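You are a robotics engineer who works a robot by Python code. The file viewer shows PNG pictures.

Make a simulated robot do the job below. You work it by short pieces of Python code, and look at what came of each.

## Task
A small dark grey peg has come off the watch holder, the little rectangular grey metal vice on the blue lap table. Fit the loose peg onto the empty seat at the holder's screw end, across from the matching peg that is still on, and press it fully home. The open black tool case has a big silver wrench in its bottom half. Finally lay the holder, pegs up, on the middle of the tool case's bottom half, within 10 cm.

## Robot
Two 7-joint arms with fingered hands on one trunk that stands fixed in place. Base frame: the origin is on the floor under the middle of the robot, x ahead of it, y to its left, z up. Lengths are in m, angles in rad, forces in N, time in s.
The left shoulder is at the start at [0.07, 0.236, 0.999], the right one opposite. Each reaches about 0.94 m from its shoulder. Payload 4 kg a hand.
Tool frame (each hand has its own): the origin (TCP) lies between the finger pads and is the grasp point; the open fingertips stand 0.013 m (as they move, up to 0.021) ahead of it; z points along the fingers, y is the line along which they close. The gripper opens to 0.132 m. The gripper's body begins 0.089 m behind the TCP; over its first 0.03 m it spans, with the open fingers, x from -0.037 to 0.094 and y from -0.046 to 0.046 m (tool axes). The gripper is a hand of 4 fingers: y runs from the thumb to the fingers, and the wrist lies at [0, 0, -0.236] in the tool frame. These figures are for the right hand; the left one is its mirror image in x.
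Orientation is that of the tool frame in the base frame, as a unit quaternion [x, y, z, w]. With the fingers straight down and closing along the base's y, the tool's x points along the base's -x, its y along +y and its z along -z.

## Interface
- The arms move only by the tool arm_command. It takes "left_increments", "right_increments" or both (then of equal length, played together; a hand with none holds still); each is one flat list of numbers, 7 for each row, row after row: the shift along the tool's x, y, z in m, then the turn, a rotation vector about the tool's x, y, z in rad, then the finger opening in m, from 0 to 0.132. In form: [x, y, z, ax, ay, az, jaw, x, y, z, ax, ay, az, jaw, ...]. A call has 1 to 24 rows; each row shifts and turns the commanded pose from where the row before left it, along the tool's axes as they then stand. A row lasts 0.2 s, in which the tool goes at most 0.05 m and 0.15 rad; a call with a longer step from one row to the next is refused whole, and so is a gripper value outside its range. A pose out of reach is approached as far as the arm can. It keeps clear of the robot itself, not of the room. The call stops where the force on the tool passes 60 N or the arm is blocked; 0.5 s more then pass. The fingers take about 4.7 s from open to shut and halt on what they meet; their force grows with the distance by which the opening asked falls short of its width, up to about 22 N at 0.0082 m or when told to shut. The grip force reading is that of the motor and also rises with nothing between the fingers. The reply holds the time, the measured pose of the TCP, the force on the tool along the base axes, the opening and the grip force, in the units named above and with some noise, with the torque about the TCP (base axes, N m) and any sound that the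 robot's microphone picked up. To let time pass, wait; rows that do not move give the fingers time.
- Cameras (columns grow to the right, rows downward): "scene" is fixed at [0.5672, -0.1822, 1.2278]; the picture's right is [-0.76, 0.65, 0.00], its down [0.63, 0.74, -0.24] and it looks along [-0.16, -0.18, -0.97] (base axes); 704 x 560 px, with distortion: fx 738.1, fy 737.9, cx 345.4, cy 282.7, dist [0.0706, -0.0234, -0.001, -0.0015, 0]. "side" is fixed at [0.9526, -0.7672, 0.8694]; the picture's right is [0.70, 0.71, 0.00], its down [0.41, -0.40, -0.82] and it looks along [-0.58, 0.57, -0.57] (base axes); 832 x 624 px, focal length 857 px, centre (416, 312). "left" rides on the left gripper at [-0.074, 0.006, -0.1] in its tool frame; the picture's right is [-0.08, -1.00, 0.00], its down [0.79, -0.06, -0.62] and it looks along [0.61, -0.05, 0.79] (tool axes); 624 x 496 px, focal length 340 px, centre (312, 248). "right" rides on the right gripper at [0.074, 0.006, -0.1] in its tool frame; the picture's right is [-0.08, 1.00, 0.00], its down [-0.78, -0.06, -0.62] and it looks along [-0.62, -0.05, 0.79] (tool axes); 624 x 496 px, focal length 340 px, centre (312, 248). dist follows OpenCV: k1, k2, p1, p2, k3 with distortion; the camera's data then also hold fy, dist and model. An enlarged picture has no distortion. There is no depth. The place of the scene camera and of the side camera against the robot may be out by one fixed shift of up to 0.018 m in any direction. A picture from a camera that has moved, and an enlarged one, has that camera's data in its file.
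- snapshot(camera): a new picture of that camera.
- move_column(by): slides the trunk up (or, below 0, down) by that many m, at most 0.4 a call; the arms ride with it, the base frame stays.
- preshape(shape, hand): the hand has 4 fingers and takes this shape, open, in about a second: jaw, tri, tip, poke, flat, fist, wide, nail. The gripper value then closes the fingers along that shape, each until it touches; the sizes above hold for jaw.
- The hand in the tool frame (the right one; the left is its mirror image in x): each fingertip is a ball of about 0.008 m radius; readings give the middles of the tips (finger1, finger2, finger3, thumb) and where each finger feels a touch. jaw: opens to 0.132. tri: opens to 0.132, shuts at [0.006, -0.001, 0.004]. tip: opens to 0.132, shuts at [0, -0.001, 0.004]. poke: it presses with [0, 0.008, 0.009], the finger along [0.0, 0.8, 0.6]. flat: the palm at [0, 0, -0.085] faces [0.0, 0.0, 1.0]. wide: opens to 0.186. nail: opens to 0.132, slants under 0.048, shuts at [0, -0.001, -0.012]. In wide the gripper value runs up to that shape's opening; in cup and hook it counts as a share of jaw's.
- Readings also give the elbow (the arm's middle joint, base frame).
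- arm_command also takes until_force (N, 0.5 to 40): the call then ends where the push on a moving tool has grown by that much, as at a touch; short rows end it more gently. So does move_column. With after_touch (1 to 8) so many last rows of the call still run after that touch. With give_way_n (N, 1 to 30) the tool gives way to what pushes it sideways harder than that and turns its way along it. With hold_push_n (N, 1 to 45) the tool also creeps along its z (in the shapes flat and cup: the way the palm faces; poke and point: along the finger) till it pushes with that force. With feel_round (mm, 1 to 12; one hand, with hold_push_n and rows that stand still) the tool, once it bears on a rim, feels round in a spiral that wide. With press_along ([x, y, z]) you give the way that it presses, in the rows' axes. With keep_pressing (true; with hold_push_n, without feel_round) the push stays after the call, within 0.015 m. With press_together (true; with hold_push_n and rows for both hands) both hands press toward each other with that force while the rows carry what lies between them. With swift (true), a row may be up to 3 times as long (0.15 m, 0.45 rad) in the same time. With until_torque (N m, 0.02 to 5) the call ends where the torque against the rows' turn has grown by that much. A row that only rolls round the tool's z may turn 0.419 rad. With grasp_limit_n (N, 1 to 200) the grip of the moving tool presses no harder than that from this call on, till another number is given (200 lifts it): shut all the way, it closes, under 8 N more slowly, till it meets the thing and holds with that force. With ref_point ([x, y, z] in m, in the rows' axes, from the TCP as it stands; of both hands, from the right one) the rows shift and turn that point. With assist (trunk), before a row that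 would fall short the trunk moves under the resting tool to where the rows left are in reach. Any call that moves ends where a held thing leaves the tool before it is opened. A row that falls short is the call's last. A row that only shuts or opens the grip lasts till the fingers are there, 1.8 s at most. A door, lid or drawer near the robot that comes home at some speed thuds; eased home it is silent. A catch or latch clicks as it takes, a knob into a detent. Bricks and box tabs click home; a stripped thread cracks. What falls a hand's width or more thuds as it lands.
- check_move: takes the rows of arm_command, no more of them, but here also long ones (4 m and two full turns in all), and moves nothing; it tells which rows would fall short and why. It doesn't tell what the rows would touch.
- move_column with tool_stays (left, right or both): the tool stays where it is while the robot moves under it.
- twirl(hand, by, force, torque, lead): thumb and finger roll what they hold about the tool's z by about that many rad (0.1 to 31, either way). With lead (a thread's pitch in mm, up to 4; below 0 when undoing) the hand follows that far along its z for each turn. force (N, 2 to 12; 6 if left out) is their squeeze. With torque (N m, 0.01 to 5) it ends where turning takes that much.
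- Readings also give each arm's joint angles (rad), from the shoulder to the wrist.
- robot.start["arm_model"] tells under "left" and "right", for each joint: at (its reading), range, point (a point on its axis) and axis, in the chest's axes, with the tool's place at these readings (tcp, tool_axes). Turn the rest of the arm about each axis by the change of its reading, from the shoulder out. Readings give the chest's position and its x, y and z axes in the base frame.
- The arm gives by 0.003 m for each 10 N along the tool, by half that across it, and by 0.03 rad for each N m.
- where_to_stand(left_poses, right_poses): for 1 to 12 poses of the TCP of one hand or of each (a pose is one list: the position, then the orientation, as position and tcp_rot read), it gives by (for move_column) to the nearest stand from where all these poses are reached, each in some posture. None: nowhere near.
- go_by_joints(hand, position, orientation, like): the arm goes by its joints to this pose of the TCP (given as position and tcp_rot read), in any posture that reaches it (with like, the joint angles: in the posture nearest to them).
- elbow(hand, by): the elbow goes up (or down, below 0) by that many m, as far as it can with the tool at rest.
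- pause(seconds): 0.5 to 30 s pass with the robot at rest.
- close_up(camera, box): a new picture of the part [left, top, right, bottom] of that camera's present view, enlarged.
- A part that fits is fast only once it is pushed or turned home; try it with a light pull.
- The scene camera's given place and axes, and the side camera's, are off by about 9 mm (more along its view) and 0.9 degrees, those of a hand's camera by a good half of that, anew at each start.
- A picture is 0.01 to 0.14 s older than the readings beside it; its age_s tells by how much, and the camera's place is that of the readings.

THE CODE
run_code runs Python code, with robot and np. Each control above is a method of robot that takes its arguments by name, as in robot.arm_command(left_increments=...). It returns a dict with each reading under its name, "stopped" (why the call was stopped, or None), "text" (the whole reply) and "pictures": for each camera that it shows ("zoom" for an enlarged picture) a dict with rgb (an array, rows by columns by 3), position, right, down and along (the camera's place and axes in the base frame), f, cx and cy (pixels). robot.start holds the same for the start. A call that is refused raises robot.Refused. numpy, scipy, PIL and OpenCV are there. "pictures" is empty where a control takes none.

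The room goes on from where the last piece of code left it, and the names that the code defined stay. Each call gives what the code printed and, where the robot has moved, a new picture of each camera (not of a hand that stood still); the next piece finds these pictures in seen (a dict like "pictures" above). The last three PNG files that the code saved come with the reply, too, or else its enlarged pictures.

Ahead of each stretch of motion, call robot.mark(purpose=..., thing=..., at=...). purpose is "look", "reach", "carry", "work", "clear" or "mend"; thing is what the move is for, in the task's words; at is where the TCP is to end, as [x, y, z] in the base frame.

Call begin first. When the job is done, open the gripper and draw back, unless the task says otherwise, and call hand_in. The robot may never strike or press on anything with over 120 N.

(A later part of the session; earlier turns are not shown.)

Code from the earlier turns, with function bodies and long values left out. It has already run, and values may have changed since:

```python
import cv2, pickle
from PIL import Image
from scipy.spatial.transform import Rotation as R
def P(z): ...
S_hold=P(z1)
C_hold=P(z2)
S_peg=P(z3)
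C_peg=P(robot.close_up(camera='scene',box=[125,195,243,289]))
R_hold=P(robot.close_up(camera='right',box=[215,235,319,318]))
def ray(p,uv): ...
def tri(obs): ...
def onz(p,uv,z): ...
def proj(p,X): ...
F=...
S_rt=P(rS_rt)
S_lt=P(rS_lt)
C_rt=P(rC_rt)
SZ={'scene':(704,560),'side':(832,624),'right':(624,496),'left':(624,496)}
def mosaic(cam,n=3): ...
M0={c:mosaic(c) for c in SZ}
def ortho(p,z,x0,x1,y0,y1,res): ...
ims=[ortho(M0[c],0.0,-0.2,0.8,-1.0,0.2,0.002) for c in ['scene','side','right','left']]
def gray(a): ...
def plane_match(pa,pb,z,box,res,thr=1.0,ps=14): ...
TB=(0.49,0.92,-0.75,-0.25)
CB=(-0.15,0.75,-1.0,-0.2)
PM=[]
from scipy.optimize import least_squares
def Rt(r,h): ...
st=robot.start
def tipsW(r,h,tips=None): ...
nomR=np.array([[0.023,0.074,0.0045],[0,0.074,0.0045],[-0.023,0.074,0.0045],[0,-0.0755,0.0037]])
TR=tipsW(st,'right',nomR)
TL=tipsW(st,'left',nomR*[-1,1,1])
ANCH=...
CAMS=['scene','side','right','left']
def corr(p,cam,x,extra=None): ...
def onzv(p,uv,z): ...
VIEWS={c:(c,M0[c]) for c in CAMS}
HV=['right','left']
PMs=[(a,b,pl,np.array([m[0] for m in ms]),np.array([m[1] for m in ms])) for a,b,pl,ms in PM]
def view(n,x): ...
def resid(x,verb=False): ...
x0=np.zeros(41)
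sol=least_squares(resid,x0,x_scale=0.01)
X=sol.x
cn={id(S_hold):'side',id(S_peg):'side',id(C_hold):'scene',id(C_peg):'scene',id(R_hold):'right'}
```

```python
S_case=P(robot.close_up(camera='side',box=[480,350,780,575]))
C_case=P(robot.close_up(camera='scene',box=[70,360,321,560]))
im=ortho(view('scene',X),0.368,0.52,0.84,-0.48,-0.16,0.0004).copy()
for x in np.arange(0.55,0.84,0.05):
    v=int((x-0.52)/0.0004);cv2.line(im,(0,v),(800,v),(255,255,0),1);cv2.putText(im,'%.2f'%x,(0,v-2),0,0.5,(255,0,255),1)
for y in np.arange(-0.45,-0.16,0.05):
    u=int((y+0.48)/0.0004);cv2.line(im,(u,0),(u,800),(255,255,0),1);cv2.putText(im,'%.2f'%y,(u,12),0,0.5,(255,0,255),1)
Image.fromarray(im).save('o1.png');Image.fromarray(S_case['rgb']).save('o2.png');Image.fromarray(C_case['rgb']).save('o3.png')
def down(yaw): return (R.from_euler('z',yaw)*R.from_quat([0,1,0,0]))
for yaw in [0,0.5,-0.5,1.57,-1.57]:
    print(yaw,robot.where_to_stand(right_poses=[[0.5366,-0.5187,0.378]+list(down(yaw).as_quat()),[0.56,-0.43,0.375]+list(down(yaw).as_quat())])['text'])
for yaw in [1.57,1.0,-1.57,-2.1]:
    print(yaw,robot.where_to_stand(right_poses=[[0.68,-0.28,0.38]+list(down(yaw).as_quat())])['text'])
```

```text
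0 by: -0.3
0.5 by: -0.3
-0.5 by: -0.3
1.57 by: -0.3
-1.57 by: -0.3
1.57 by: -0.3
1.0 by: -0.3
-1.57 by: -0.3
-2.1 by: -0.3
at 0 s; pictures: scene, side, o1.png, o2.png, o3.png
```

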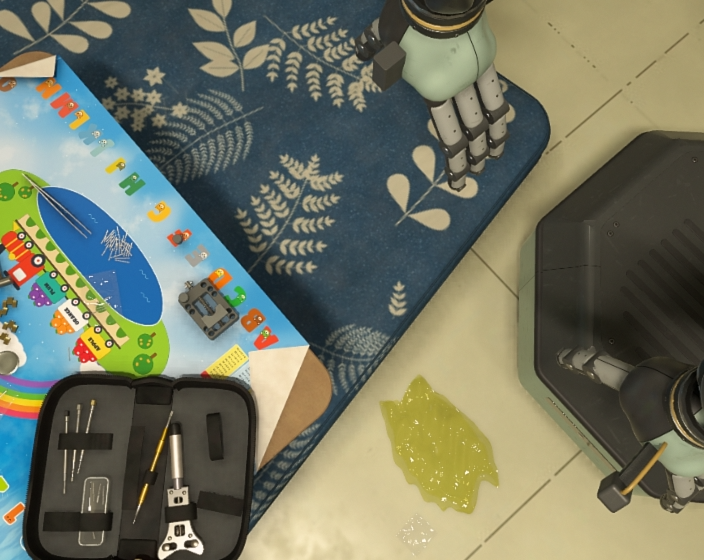

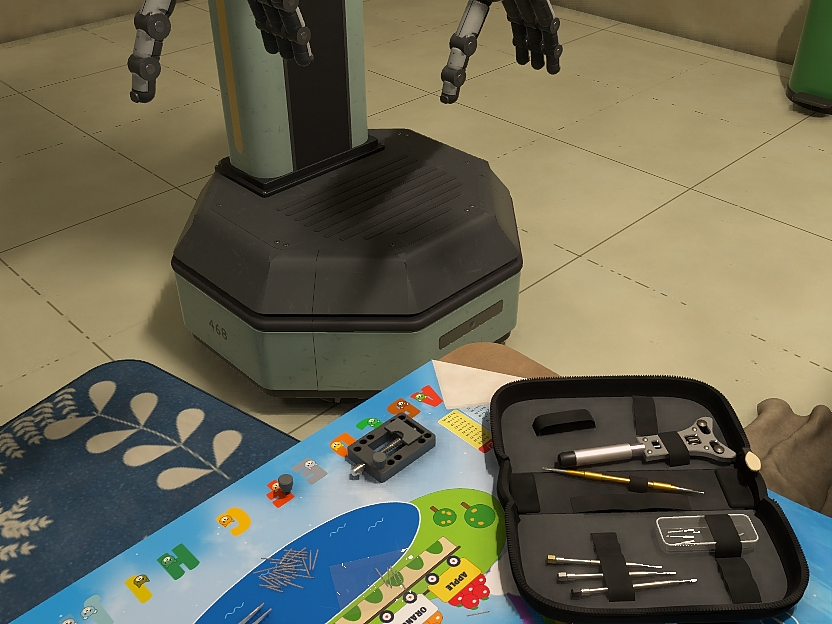

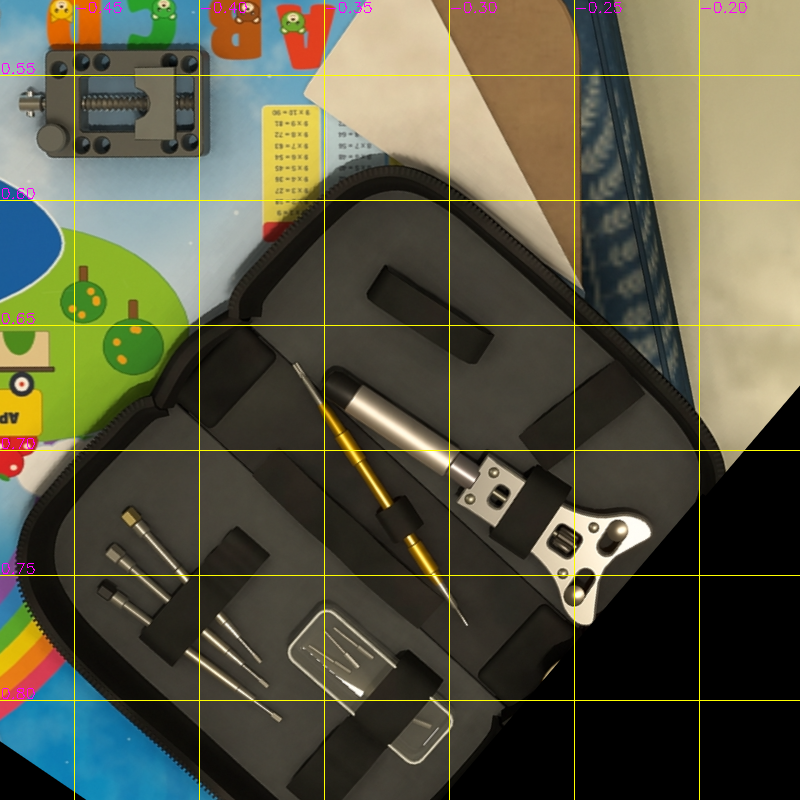

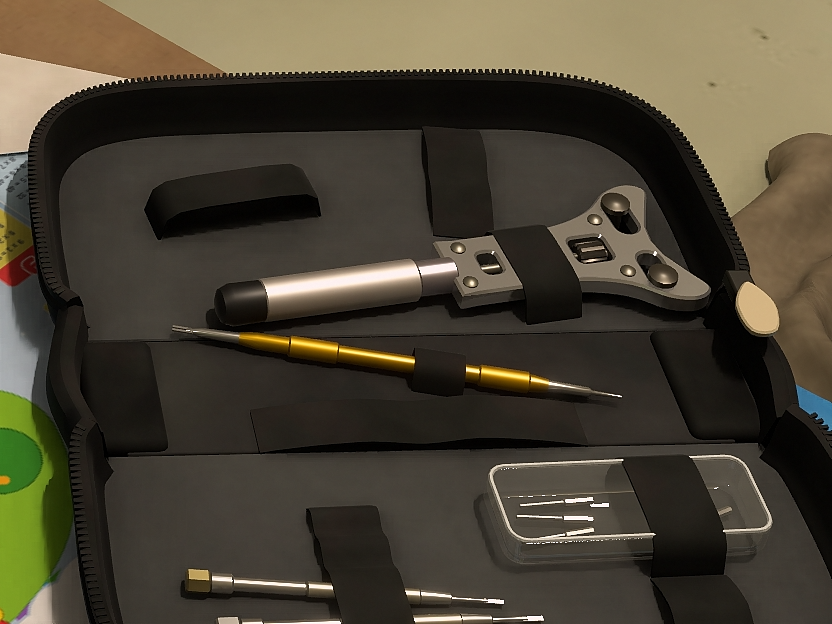

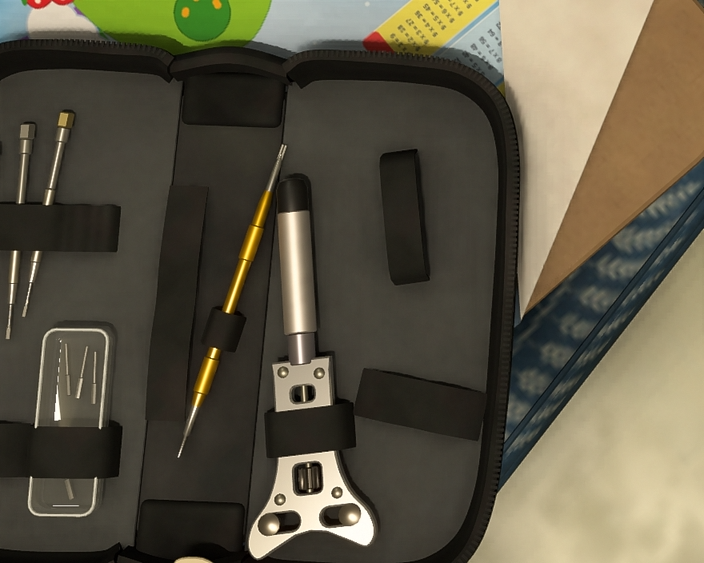

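```python
def rows_between(poses,jaws):
    out=[]
    for (p0,r0),(p1,r1),j in zip(poses[:-1],poses[1:],jaws):
        out+=list(r0.inv().apply(np.array(p1)-p0))+list((r0.inv()*r1).as_rotvec())+[float(j)]
    return [float(v) for v in out]
for dz in [0.12,0.18,0.24,0.3]:
    up=np.array([0,0,dz])
    ps=[(np.array(st['right_position']),R.from_quat(st['right_tcp_rot']))]+[(np.array(p)+up,down(y)) for p,y in [((0.5366,-0.5187,0.41),0),((0.5366,-0.5187,0.378),0),((0.548,-0.455,0.385),0),((0.56,-0.43,0.375),0.35),((0.56,-0.43,0.43),0.35),((0.69,-0.25,0.43),-0.3),((0.69,-0.25,0.38),-0.3),((0.69,-0.25,0.38),-1.0),((0.69,-0.25,0.38),1.0),((0.56,-0.43,0.375),1.57)]]
    print(dz,robot.check_move(right_increments=rows_between(ps,[0.03]*20))['text'])
cc=corr(C_case,'scene',X);sc=corr(S_case,'side',X)
for n,a,b in [('loop foot',(391,284),(319,215)),('loop foot2',(381,155),(160,238)),('flat',(357,413),(492,233)),('flat2',(365,370),(433,236)),('flat3',(485,392),(423,127)),('rivet',(320,373),(458,247)),('rivet2',(338,492),(595,219)),('tip',(284,146),(173,328))]:
    print(n,*tri([(cc,a),(sc,b)]))
```

```text
0.12 every row is in reach
right fingertips at the last pose, as now bent (base frame): [[0.485, -0.453, 0.491], [0.485, -0.43, 0.491], [0.485, -0.407, 0.491], [0.634, -0.43, 0.493]]
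0.18 every row is in reach
right fingertips at the last pose, as now bent (base frame): [[0.484, -0.453, 0.551], [0.484, -0.43, 0.551], [0.484, -0.407, 0.551], [0.633, -0.43, 0.553]]
0.24 every row is in reach
right fingertips at the last pose, as now bent (base frame): [[0.484, -0.452, 0.611], [0.484, -0.429, 0.611], [0.484, -0.406, 0.611], [0.633, -0.429, 0.613]]
0.3 every row is in reach
right fingertips at the last pose, as now bent (base frame): [[0.484, -0.452, 0.671], [0.484, -0.429, 0.671], [0.484, -0.406, 0.671], [0.633, -0.429, 0.673]]
loop foot [ 0.666  -0.2912  0.3682] [0.4, 0.4]
loop foot2 [ 0.6381 -0.3336  0.3679] [0.1, 0.1]
flat [ 0.7069 -0.2608  0.3684] [0.2, 0.2]
flat2 [ 0.6945 -0.272   0.3661] [0.3, 0.3]
flat3 [ 0.6641 -0.2343  0.3681] [0.4, 0.4]
rivet [ 0.7071 -0.2813  0.3764] [0.1, 0.1]
rivet2 [ 0.7289 -0.2418  0.3764] [0.2, 0.2]
tip [ 0.6655 -0.3615  0.3696] [0.1, 0.1]
at 0 s; pictures: scene, side
```

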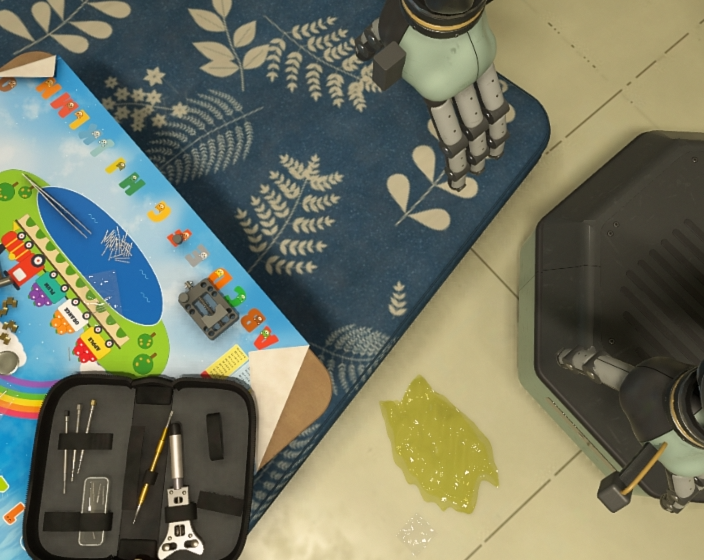

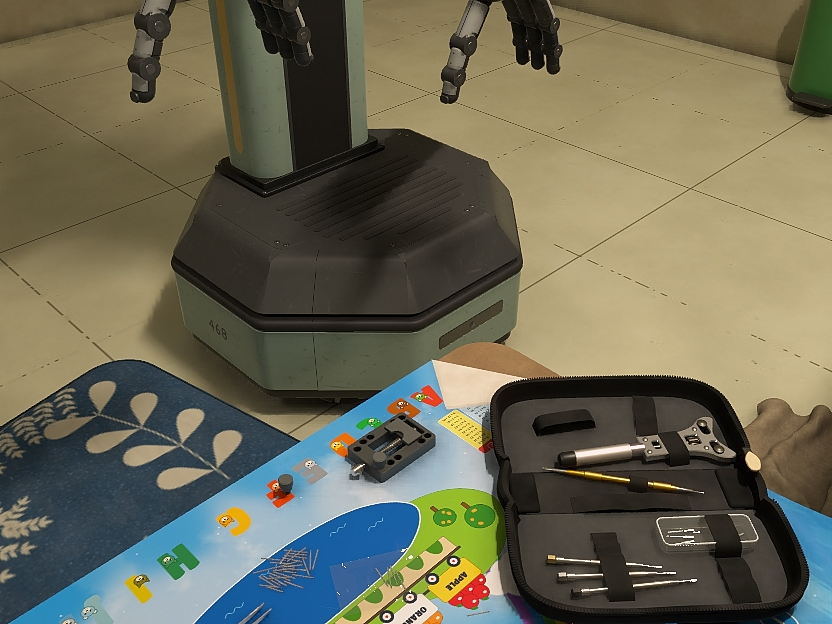

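```python
LOG=[]
def show(r):
    LOG.append(r)
    print('\n'.join(l for l in r['text'].split('\n') if not l.startswith('left_') and not l.startswith('chest axes')))
    return r
robot.mark(purpose='reach',thing='loose peg',at=[0.5366,-0.5187,0.379])
r=show(robot.move_column(by=-0.18))
r=show(robot.preshape(shape='tip',hand='right'))
print(r['left_position'],r['left_force'])
```

```text
t: 2.7
right_position: [0.2963, -0.3817, 0.4312]
right_tcp_rot: [0.0, 1.0, 0.002, -0.001]
right_force: [-0.1, -0.5, -0.9]
right_ft_torque: [0.03, 0.02, 0.01]
right_gripper_width: 0.1318
right_grasp_force: 0.0
right_shape: jaw
right_fingertips: [[0.0224, 0.0737, 0.0046], [0.0003, 0.0741, 0.0049], [-0.0233, 0.074, 0.0043], [-0.0002, -0.0748, 0.0038]]
right_joint angles: [0.035, 1.487, -0.283, 2.384, -1.461, -0.237, 0.813]
right_elbow: [0.1011, -0.5812, 0.7813]
trunk travel left (down, up): [-0.299, 0.641]
chest position: [0.0014, -0.0017, 0.8185]
t: 3.6
right_position: [0.2962, -0.3817, 0.4308]
right_tcp_rot: [0.0, 1.0, 0.002, -0.001]
right_force: [0.5, -0.1, -0.3]
right_ft_torque: [-0.05, -0.06, 0.02]
right_gripper_width: 0.1319
right_grasp_force: 0.0
right_shape: tip
right_fingertips: [[0.0231, 0.1012, -0.0107], [0.0003, 0.0741, 0.0049], [-0.0229, 0.1002, -0.0116], [0.0004, -0.0761, 0.0037]]
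right_joint angles: [0.035, 1.485, -0.283, 2.384, -1.461, -0.237, 0.813]
right_elbow: [0.1011, -0.5812, 0.7813]
trunk travel left (down, up): [-0.299, 0.641]
chest position: [0.0014, -0.0017, 0.8185]
[0.3326, -0.05, 0.3469] [0.1, 0.0, -0.2]
at 4 s; pictures: scene, right, left, side
```

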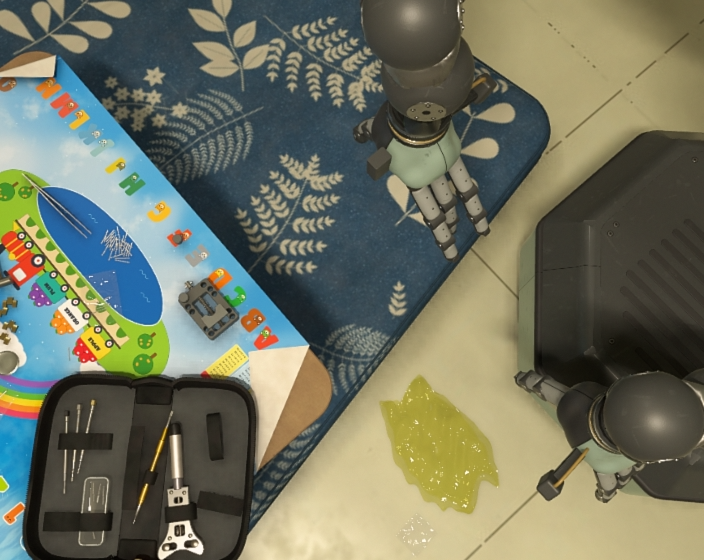

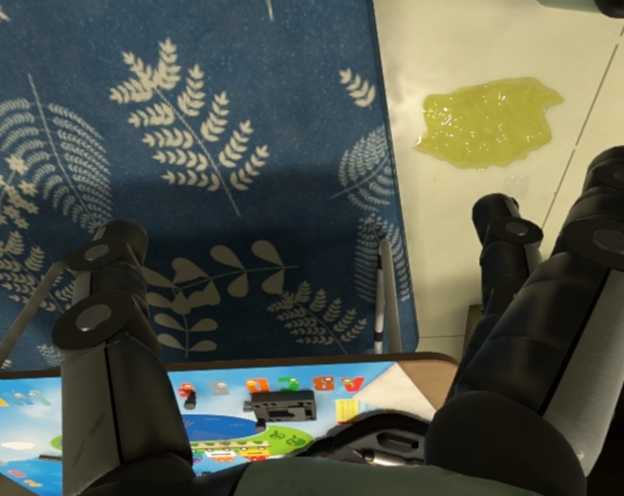

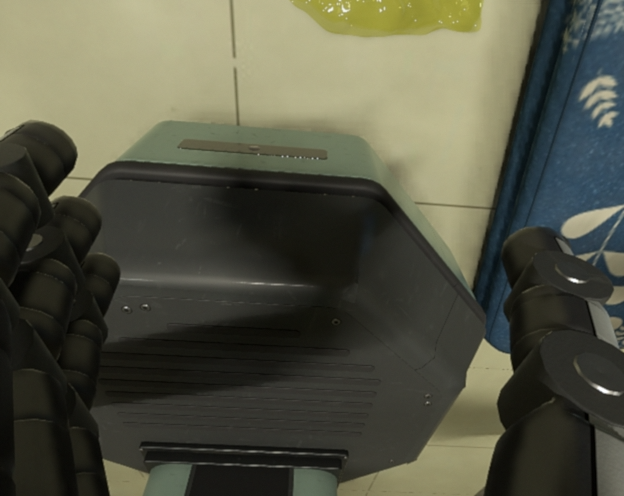

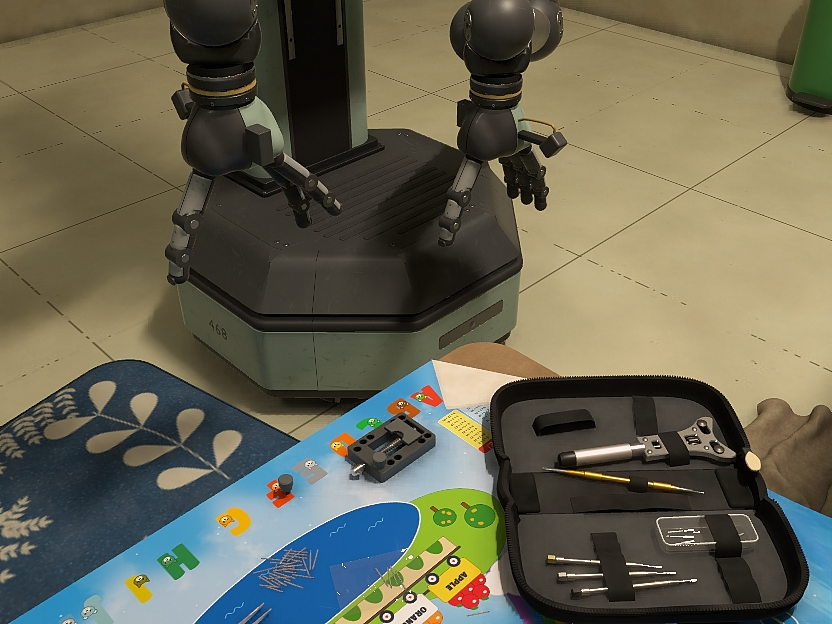

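```python
r1=r
M1=mosaic('right');M1L=mosaic('left')
S_t1=P(robot.close_up(camera='side',box=[150,150,350,300]));C_t1=P(robot.close_up(camera='scene',box=[395,180,513,274]))
CMD=[np.array(r['right_position']),R.from_quat(r['right_tcp_rot'])]
def path(way,n,jaw,rot=None,ease=True):
    # smooth path through way points from the commanded pose; jaw: number or list
    from scipy.interpolate import PchipInterpolator
    pts=np.array([CMD[0]]+[np.array(w,float) for w in way])
    s=np.r_[0,np.cumsum(np.linalg.norm(np.diff(pts,axis=0),axis=1)+1e-9)];s/=s[-1]
    f=PchipInterpolator(s,pts);t=np.linspace(0,1,n+1)
    if ease: t=t*t*(3-2*t)
    rv=(CMD[1].inv()*rot).as_rotvec() if rot is not None else np.zeros(3)
    poses=[(f(a),CMD[1]*R.from_rotvec(rv*a)) for a in t]
    return poses,rows_between(poses,jaw if hasattr(jaw,'__len__') else [jaw]*n)
def go(way,n,jaw,rot=None,ease=True,still=0,**kw):
    poses,rows=path(way,n,jaw,rot,ease)
    rows+=([0.0]*6+[rows[-1]])*still
    r=robot.arm_command(right_increments=rows,**kw)
    CMD[0],CMD[1]=poses[-1]
    if r['stopped']: CMD[0]=np.array(r['right_position'])
    show(r);print('cmd',CMD[0],'err mm',(np.array(r['right_position'])-CMD[0])*1000)
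    return r
robot.mark(purpose='reach',thing='loose peg',at=[0.5366,-0.518,0.402])
r=go([[0.5366,-0.518,0.402]],19,0.026,rot=down(0))
r2=r
R_2=P(robot.close_up(camera='right',box=[212,130,412,289]))
S_2=P(robot.close_up(camera='side',box=[215,410,355,515]))
C_2=P(robot.close_up(camera='scene',box=[115,190,233,284]))
```

```text
t: 7.9
right_position: [0.5396, -0.5208, 0.4035]
right_tcp_rot: [0.0, 1.0, 0.001, 0.0]
right_force: [0.0, 0.2, -0.7]
right_ft_torque: [0.02, 0.01, 0.03]
right_gripper_width: 0.0268
right_grasp_force: 0.1
right_shape: tip
right_fingertips: [[0.0231, 0.1012, -0.0107], [0.0003, 0.021, 0.0057], [-0.0229, 0.1002, -0.0116], [0.0003, -0.0222, 0.0026]]
right_joint angles: [1.349, 1.066, -1.546, 1.187, -1.37, -0.038, 0.115]
right_elbow: [0.2648, -0.5208, 0.7778]
right joints allow a turn about the tool's z of: [2.793, -3.316]
trunk travel left (down, up): [-0.299, 0.641]
chest position: [0.0024, -0.0012, 0.8174]
cmd [ 0.5366 -0.518   0.402 ] err mm [ 3.  -2.8  1.5]
at 8 s; pictures: scene, right, side, 088_zoom.png, 089_zoom.png, 090_zoom.png
```

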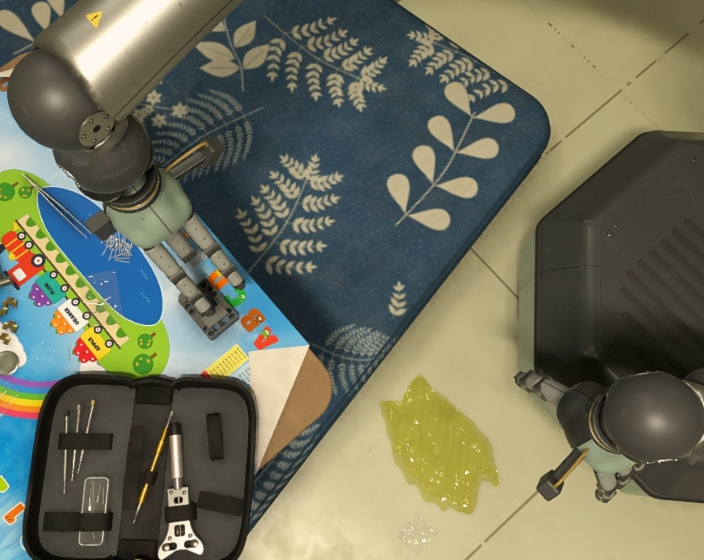

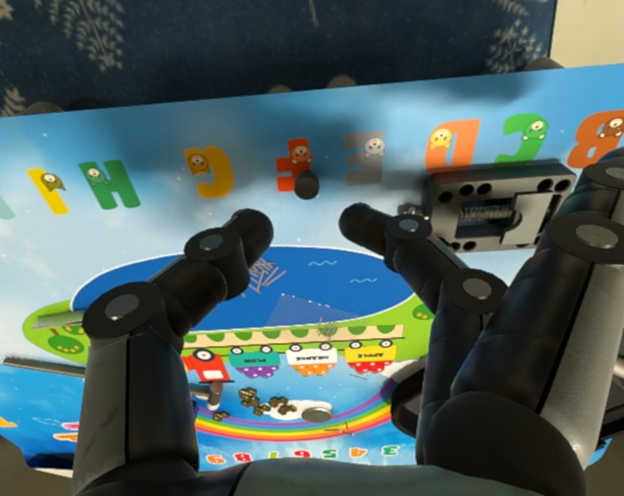

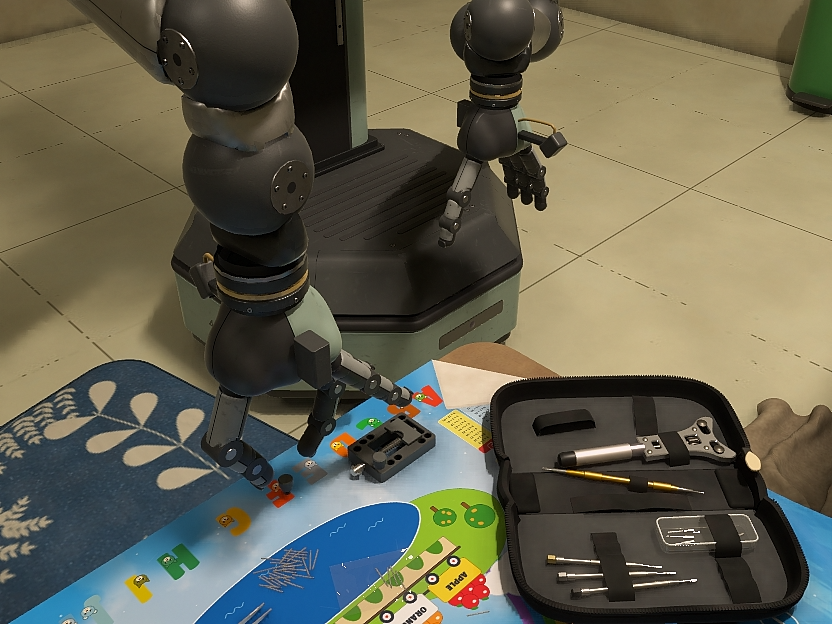

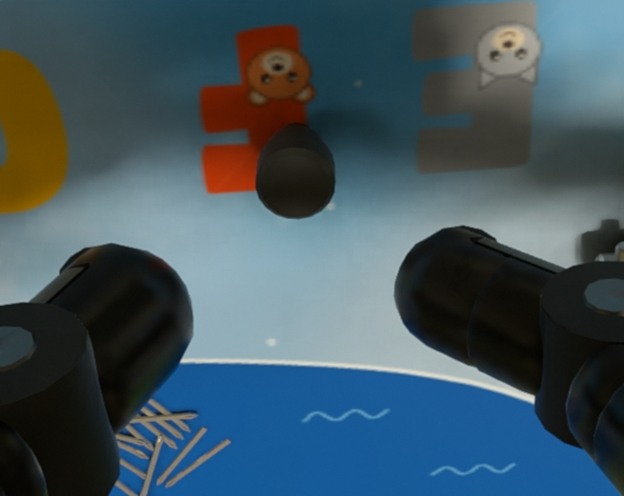

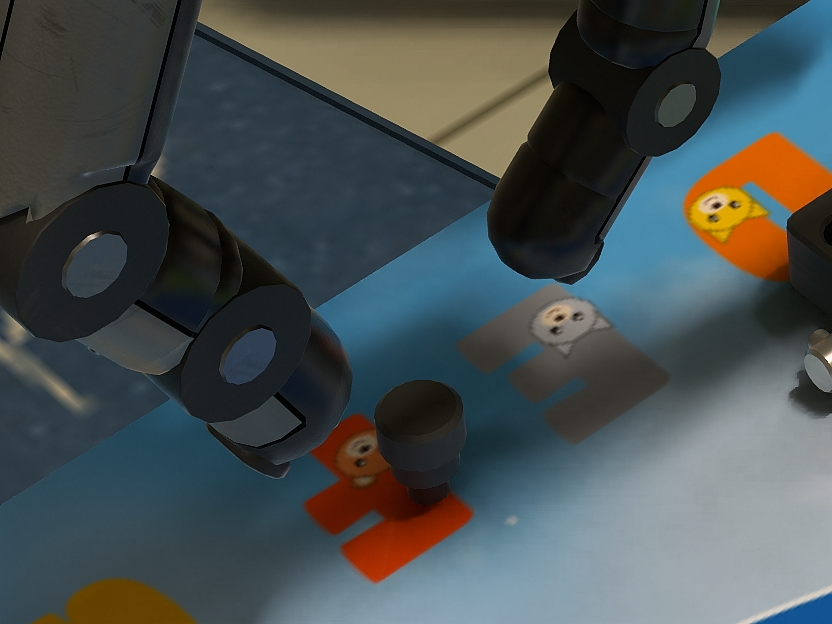

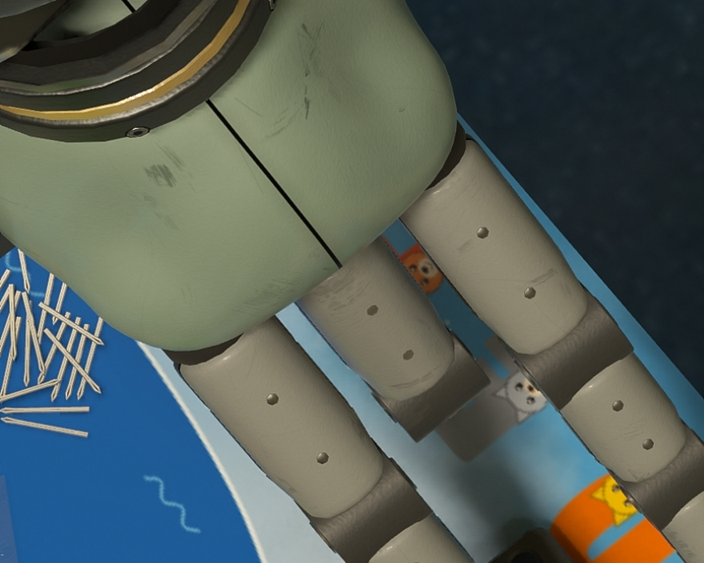

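```python
M2=mosaic('right')
VIEWS['r1']=('right',M1);VIEWS['r2']=('right',M2);HV+=['r1','r2']
def addm(a,b,pl,z,box,res):
    ms=plane_match(VIEWS[a][1],VIEWS[b][1],z,box,res)
    PMs.append((a,b,pl,np.array([m[0] for m in ms]),np.array([m[1] for m in ms])))
addm('scene','r1','mat',0.09,CB,0.001)
addm('scene','r2','table',0.362,(0.49,0.72,-0.72,-0.33),0.0004)
addm('side','r2','table',0.362,(0.49,0.72,-0.72,-0.33),0.0004)
sol=least_squares(resid,np.r_[X,np.zeros(12)],x_scale=0.01);X=sol.x;resid(X,True)
print(X[:24].reshape(4,6),X[24:29],X[29:].reshape(-1,6))
def bright(p,g=0.5): return (255*(p['rgb']/255.)**g).astype(np.uint8)
def avg(cam,box,n=4):
    ps=[P(robot.close_up(camera=cam,box=box)) for i in range(n)]
    q=dict(ps[0]);q['rgb']=np.mean([p['rgb'] for p in ps],0).astype(np.uint8)
    return q
R_2=avg('right',[225,150,385,277]);S_2=avg('side',[215,410,355,515])
T2=tipsW(r2,'right');print(T2)
def draw_ball(im,q,Xc,rad=0.008,col=(0,255,0)):
    v=Xc-q['position'];d=np.linalg.norm(v);n=v/d;a=np.cross(n,[0,0,1]);a/=np.linalg.norm(a);b=np.cross(n,a)
    c=Xc-n*rad*rad/d;rr=rad*np.sqrt(1-(rad/d)**2)
    for t in np.linspace(0,2*np.pi,60,endpoint=False):
        u=proj(q,c+rr*(a*np.cos(t)+b*np.sin(t)));cv2.circle(im,(int(round(u[0])),int(round(u[1]))),0,col,-1)
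for nm,p,q in [('o1.png',R_2,corr(R_2,'right',X,X[47:53])),('o2.png',S_2,corr(S_2,'side',X))]:
    im=bright(p).copy()
    for i in (1,3): draw_ball(im,q,T2[i])
    Image.fromarray(im).resize((im.shape[1]*3//2,im.shape[0]*3//2),Image.BICUBIC).save(nm)
print(R_2['position'],M2['position'])
```

```text
sift 808 patch 156 inl 150
sift 228 patch 116 inl 104
sift 126 patch 71 inl 66
scene side table [-0.0042 -0.003 ] [0.0589 0.0564]
scene right table [-0.004  -0.0031] [0.0945 0.0791]
side right table [ 0.002  -0.0069] [0.1146 0.073 ]
scene side mat [-0.0028 -0.0166] [0.1084 0.2045]
scene right mat [0.0061 0.0346] [0.0783 0.0698]
scene left mat [0.0191 0.0034] [0.1434 0.1289]
side left mat [-0.0201 -0.0075] [0.1394 0.2097]
scene r1 mat [ 0.0037 -0.0113] [0.1082 0.1354]
scene r2 table [0.0018 0.0028] [0.0479 0.0413]
side r2 table [-0.0024  0.0025] [0.0528 0.0541]
side [ 1.4783 -0.3058]
side [ 1.8459 -0.1121]
side [0.7446 0.2555]
side [-1.3642 -0.2289]
side [-0.5772 -0.0892]
side [-0.5003  0.121 ]
side [-0.7949  0.2624]
side [-0.7816  0.2664]
scene [-0.717  -0.3986]
scene [-0.4347 -0.3436]
scene [ 0.2603 -0.1406]
[[ 0.0024 -0.0023  0.0009  0.0028 -0.0018  0.0029]
 [-0.0053 -0.0034  0.0006 -0.0016  0.001  -0.0022]
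 [-0.0048 -0.0033  0.0018  0.0048  0.0009 -0.0084]
 [-0.0019 -0.0047 -0.0058  0.0049 -0.0031  0.0167]] [-0.0094 -0.0044 -0.0026  0.3617  0.0915] [[ 0.     -0.0003 -0.0008 -0.     -0.0001  0.0001]
 [ 0.0007  0.0002  0.0002 -0.     -0.0001 -0.0001]
 [-0.0006 -0.0005 -0.0007  0.0001 -0.0003  0.0003]
 [ 0.0004  0.0004  0.0011 -0.0001  0.0005 -0.0003]]
[[ 0.5165 -0.4196  0.4144]
 [ 0.5393 -0.4998  0.3978]
 [ 0.5625 -0.4206  0.4153]
 [ 0.5393 -0.543   0.4009]]
[ 0.4667 -0.5167  0.5055] [ 0.4667 -0.5167  0.5055]
at 8 s; pictures: o1.png, o2.png
```

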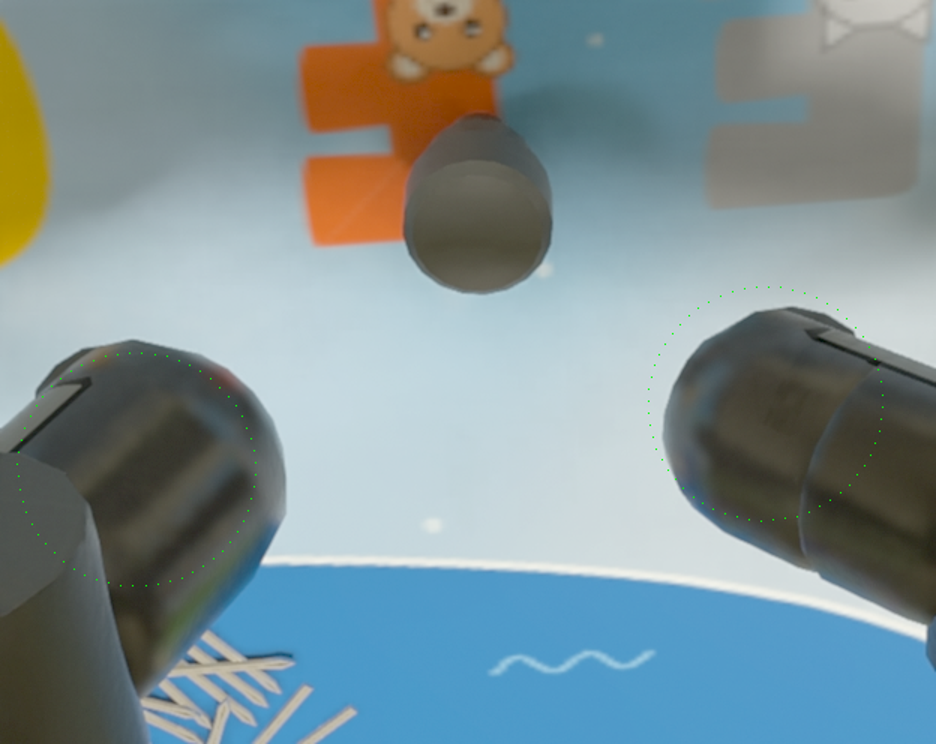

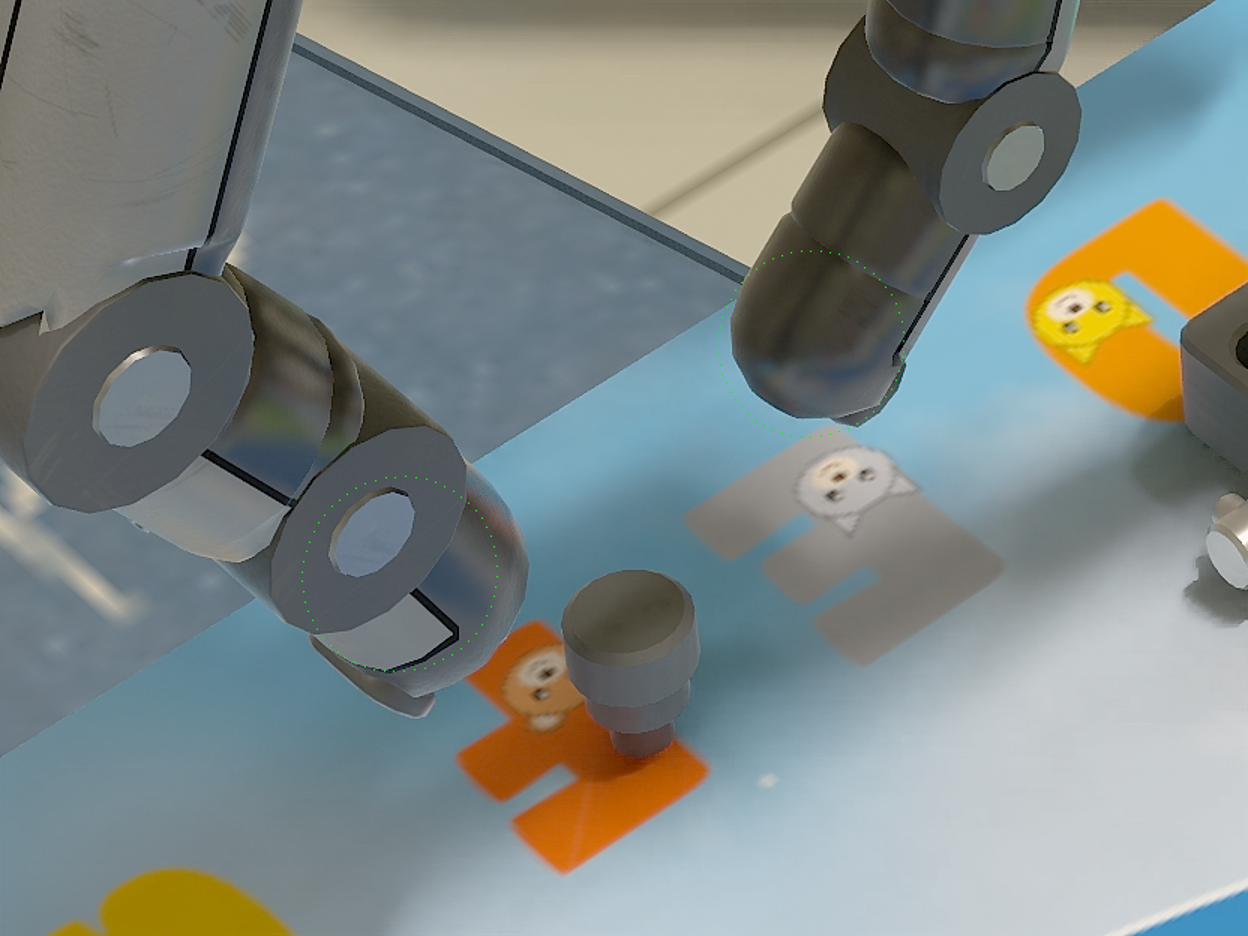

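```python
def fit_ball(obs,c0,rad=None):
    rs=[ray(q,uv) for q,pts in obs for uv in pts]
    f=lambda x:[np.linalg.norm(np.cross(x[:3]-o,d))-(x[3] if rad is None else rad) for o,d in rs]
    s=least_squares(f,np.r_[c0,0.008],x_scale=0.001);return s.x,np.std(s.fun)*1000
qR=corr(R_2,'right',X,X[47:53]);qS=corr(S_2,'side',X)
k=lambda l:(np.array(l)+0.5)/1.5-0.5
fo=[(qR,k([(664,425),(668,395),(680,372),(700,348),(725,326),(755,312),(668,455),(680,482),(695,503)])),(qS,k([(731,330),(734,355),(745,378),(768,402),(795,415),(825,418),(735,303)]))]
to=[(qR,k([(130,340),(165,343),(200,355),(235,378),(262,408),(279,440),(286,480),(283,515)])),(qS,k([(500,497),(518,530),(528,567),(523,602),(505,635),(485,662),(462,680),(435,692)]))]
bf=fit_ball(fo,T2[1]);bt=fit_ball(to,T2[3]);print(bf,bt,T2[[1,3]])
FX={}
for kk,o in F.items():
    FX[kk],e=tri([(corr(p,cn[id(p)],X,X[29:35] if cn[id(p)]=='right' else None),uv) for p,uv in o]);print(kk,FX[kk],e)
def circ(im,q,c,rad,ax=(0,0,1),col=(0,255,0),s=1,off=(0,0),n=48):
    ax=np.array(ax,float);a=np.cross(ax,[1,0,0]);a/=np.linalg.norm(a);b=np.cross(ax,a)
    for t in np.linspace(0,2*np.pi,n,endpoint=False):
        u=(proj(q,c+rad*(a*np.cos(t)+b*np.sin(t)))-off+0.5)*s-0.5;cv2.circle(im,(int(round(u[0])),int(round(u[1]))),1,col,-1)
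def crop(q,c,half,s,g=0.5):
    u=np.round(proj(q,c)).astype(int)-half
    im=cv2.copyMakeBorder(bright(q,g),400,400,400,400,0)[u[1]+400:u[1]+400+2*half,u[0]+400:u[0]+400+2*half]
    return cv2.resize(im,None,fx=s,fy=s,interpolation=cv2.INTER_CUBIC),u
PEG=[(0,0.0053),(0.0007,0.006),(0.006,0.006),(0.0105,0.0047),(0.015,0.0028)]
ims=[]
for q,c in [(corr(S_peg,'side',X),FX['peg']),(qR,FX['peg']),(corr(S_hold,'side',X),FX['fix'])]:
    im,u=crop(q,c-[0,0,0.006],80,3)
    for d,rad in PEG: circ(im,q,c-[0,0,d],rad,s=3,off=u,n=24)
    ims.append(im)
Image.fromarray(np.hstack(ims)).save('o1.png')
q=view('r1',X);im,u=crop(q,FX['peg']+[0,0.03,-0.006],150,4);Image.fromarray(im).save('o2.png')
```

```text
(array([ 0.54  , -0.4989,  0.3996,  0.0078]), np.float64(0.07132857593142557)) (array([ 0.5402, -0.5429,  0.4014,  0.0099]), np.float64(0.0946667940052197)) [[ 0.5393 -0.4998  0.3978]
 [ 0.5393 -0.543   0.4009]]
H1 [ 0.5474 -0.4555  0.3726] [0.1, 0.1, 0.0]
H2 [ 0.5444 -0.4465  0.3727] [0.0, 0.0, 0.0]
H3 [ 0.5443 -0.4383  0.3729] [0.1, 0.1, 0.1]
H5 [ 0.5453 -0.4033  0.3728] [0.1, 0.2, 0.1]
G5 [ 0.5763 -0.4034  0.3727] [0.1, 0.1, 0.0]
G2 [ 0.5775 -0.4464  0.3727] [0.1, 0.1, 0.1]
G3 [ 0.5775 -0.4384  0.3726] [0.1, 0.1, 0.1]
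fix [ 0.5742 -0.4552  0.383 ] [0.1, 0.4, 0.3]
peg [ 0.5359 -0.5192  0.3763] [0.1, 0.2, 0.1]
dot1 [ 0.5475 -0.5152  0.3602] [0.6, 0.7, 0.8]
dot2 [ 0.5748 -0.5275  0.3616] [0.1, 0.2, 0.1]
Ecorner [ 0.5431 -0.4836  0.3616] [0.2, 0.3, 0.2]
at 8 s; pictures: o1.png, o2.png
```

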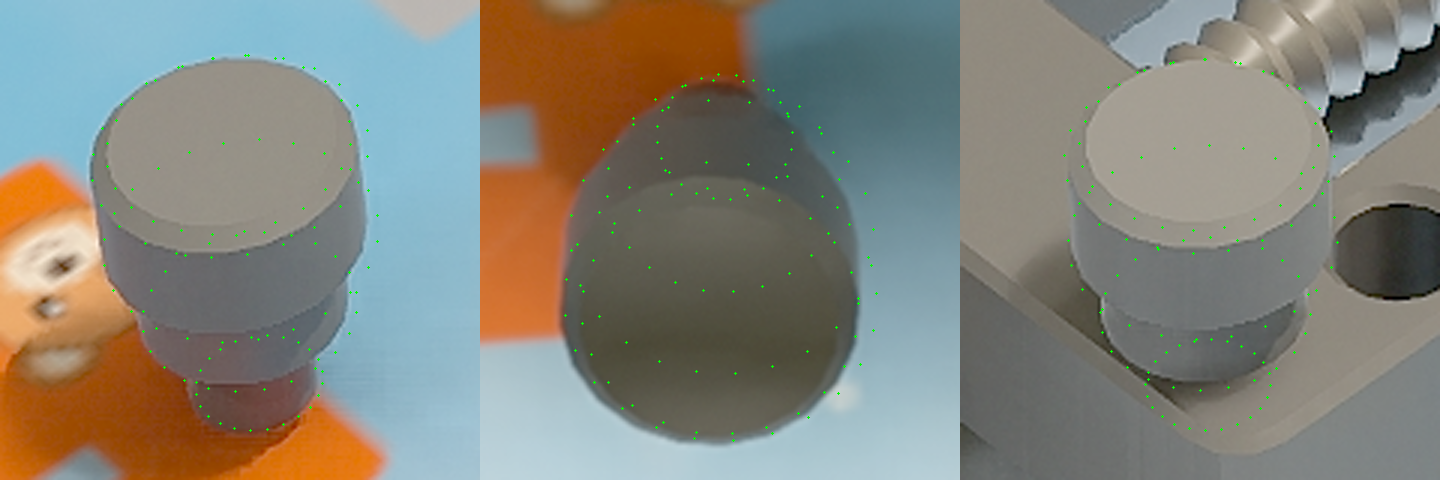

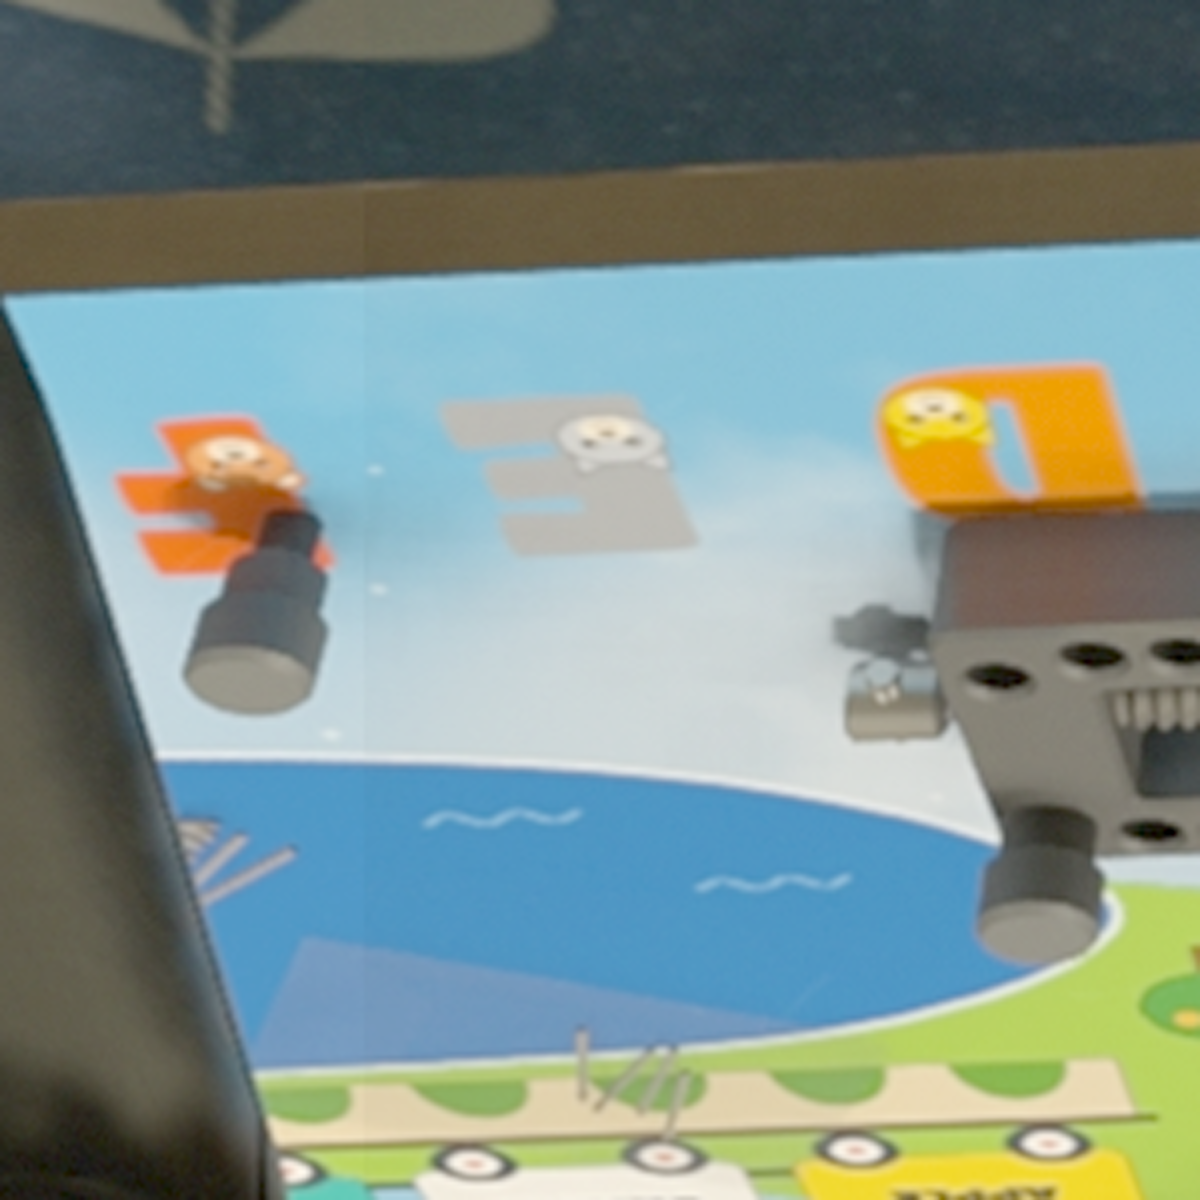

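```python
CMD=[np.array(r2['right_position']),R.from_quat(r2['right_tcp_rot'])]
G=CMD[1].inv().apply(np.array([0.5401,-0.51985,0.4005])-CMD[0]);print(G)
RG=R.from_euler('x',0.05)*CMD[1]
PEG0=np.array([0.5360,-0.5194,0.3763])
tgt=PEG0-[0,0,0.0022]-RG.apply(G)
robot.mark(purpose='reach',thing='loose peg',at=[float(v) for v in tgt])
r3=go([tgt+[0.0005,0,0.014],tgt],7,0.019,rot=RG,still=1)
R_3=avg('right',[245,175,365,270]);S_3=avg('side',[215,430,355,535])
def save15(p,nm,s=1.5):
    im=bright(p);Image.fromarray(im).resize((int(im.shape[1]*s),int(im.shape[0]*s)),Image.BICUBIC).save(nm)
save15(R_3,'o1.png');save15(S_3,'o2.png')
```

```text
[-0.0005  0.0009  0.003 ]
t: 10.3
right_position: [0.5338, -0.5185, 0.3772]
right_tcp_rot: [0.0, 1.0, 0.02, 0.002]
right_force: [-0.6, -0.3, -0.4]
right_ft_torque: [-0.01, 0.03, -0.02]
right_gripper_width: 0.0192
right_grasp_force: 0.2
right_shape: tip
right_fingertips: [[0.0225, 0.1028, -0.0119], [-0.0004, 0.0172, 0.0054], [-0.0235, 0.1025, -0.0116], [0.0, -0.0195, 0.0031]]
right_joint angles: [1.292, 1.066, -1.543, 1.157, -1.309, 0.002, 0.084]
right_elbow: [0.2585, -0.5241, 0.7652]
right joints allow a turn about the tool's z of: [2.967, -3.316]
trunk travel left (down, up): [-0.299, 0.641]
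chest position: [0.0023, -0.0012, 0.8174]
cmd [ 0.5355 -0.5205  0.377 ] err mm [-1.7     1.9988  0.1512]
at 10 s; pictures: scene, right, side, o1.png, o2.png
```

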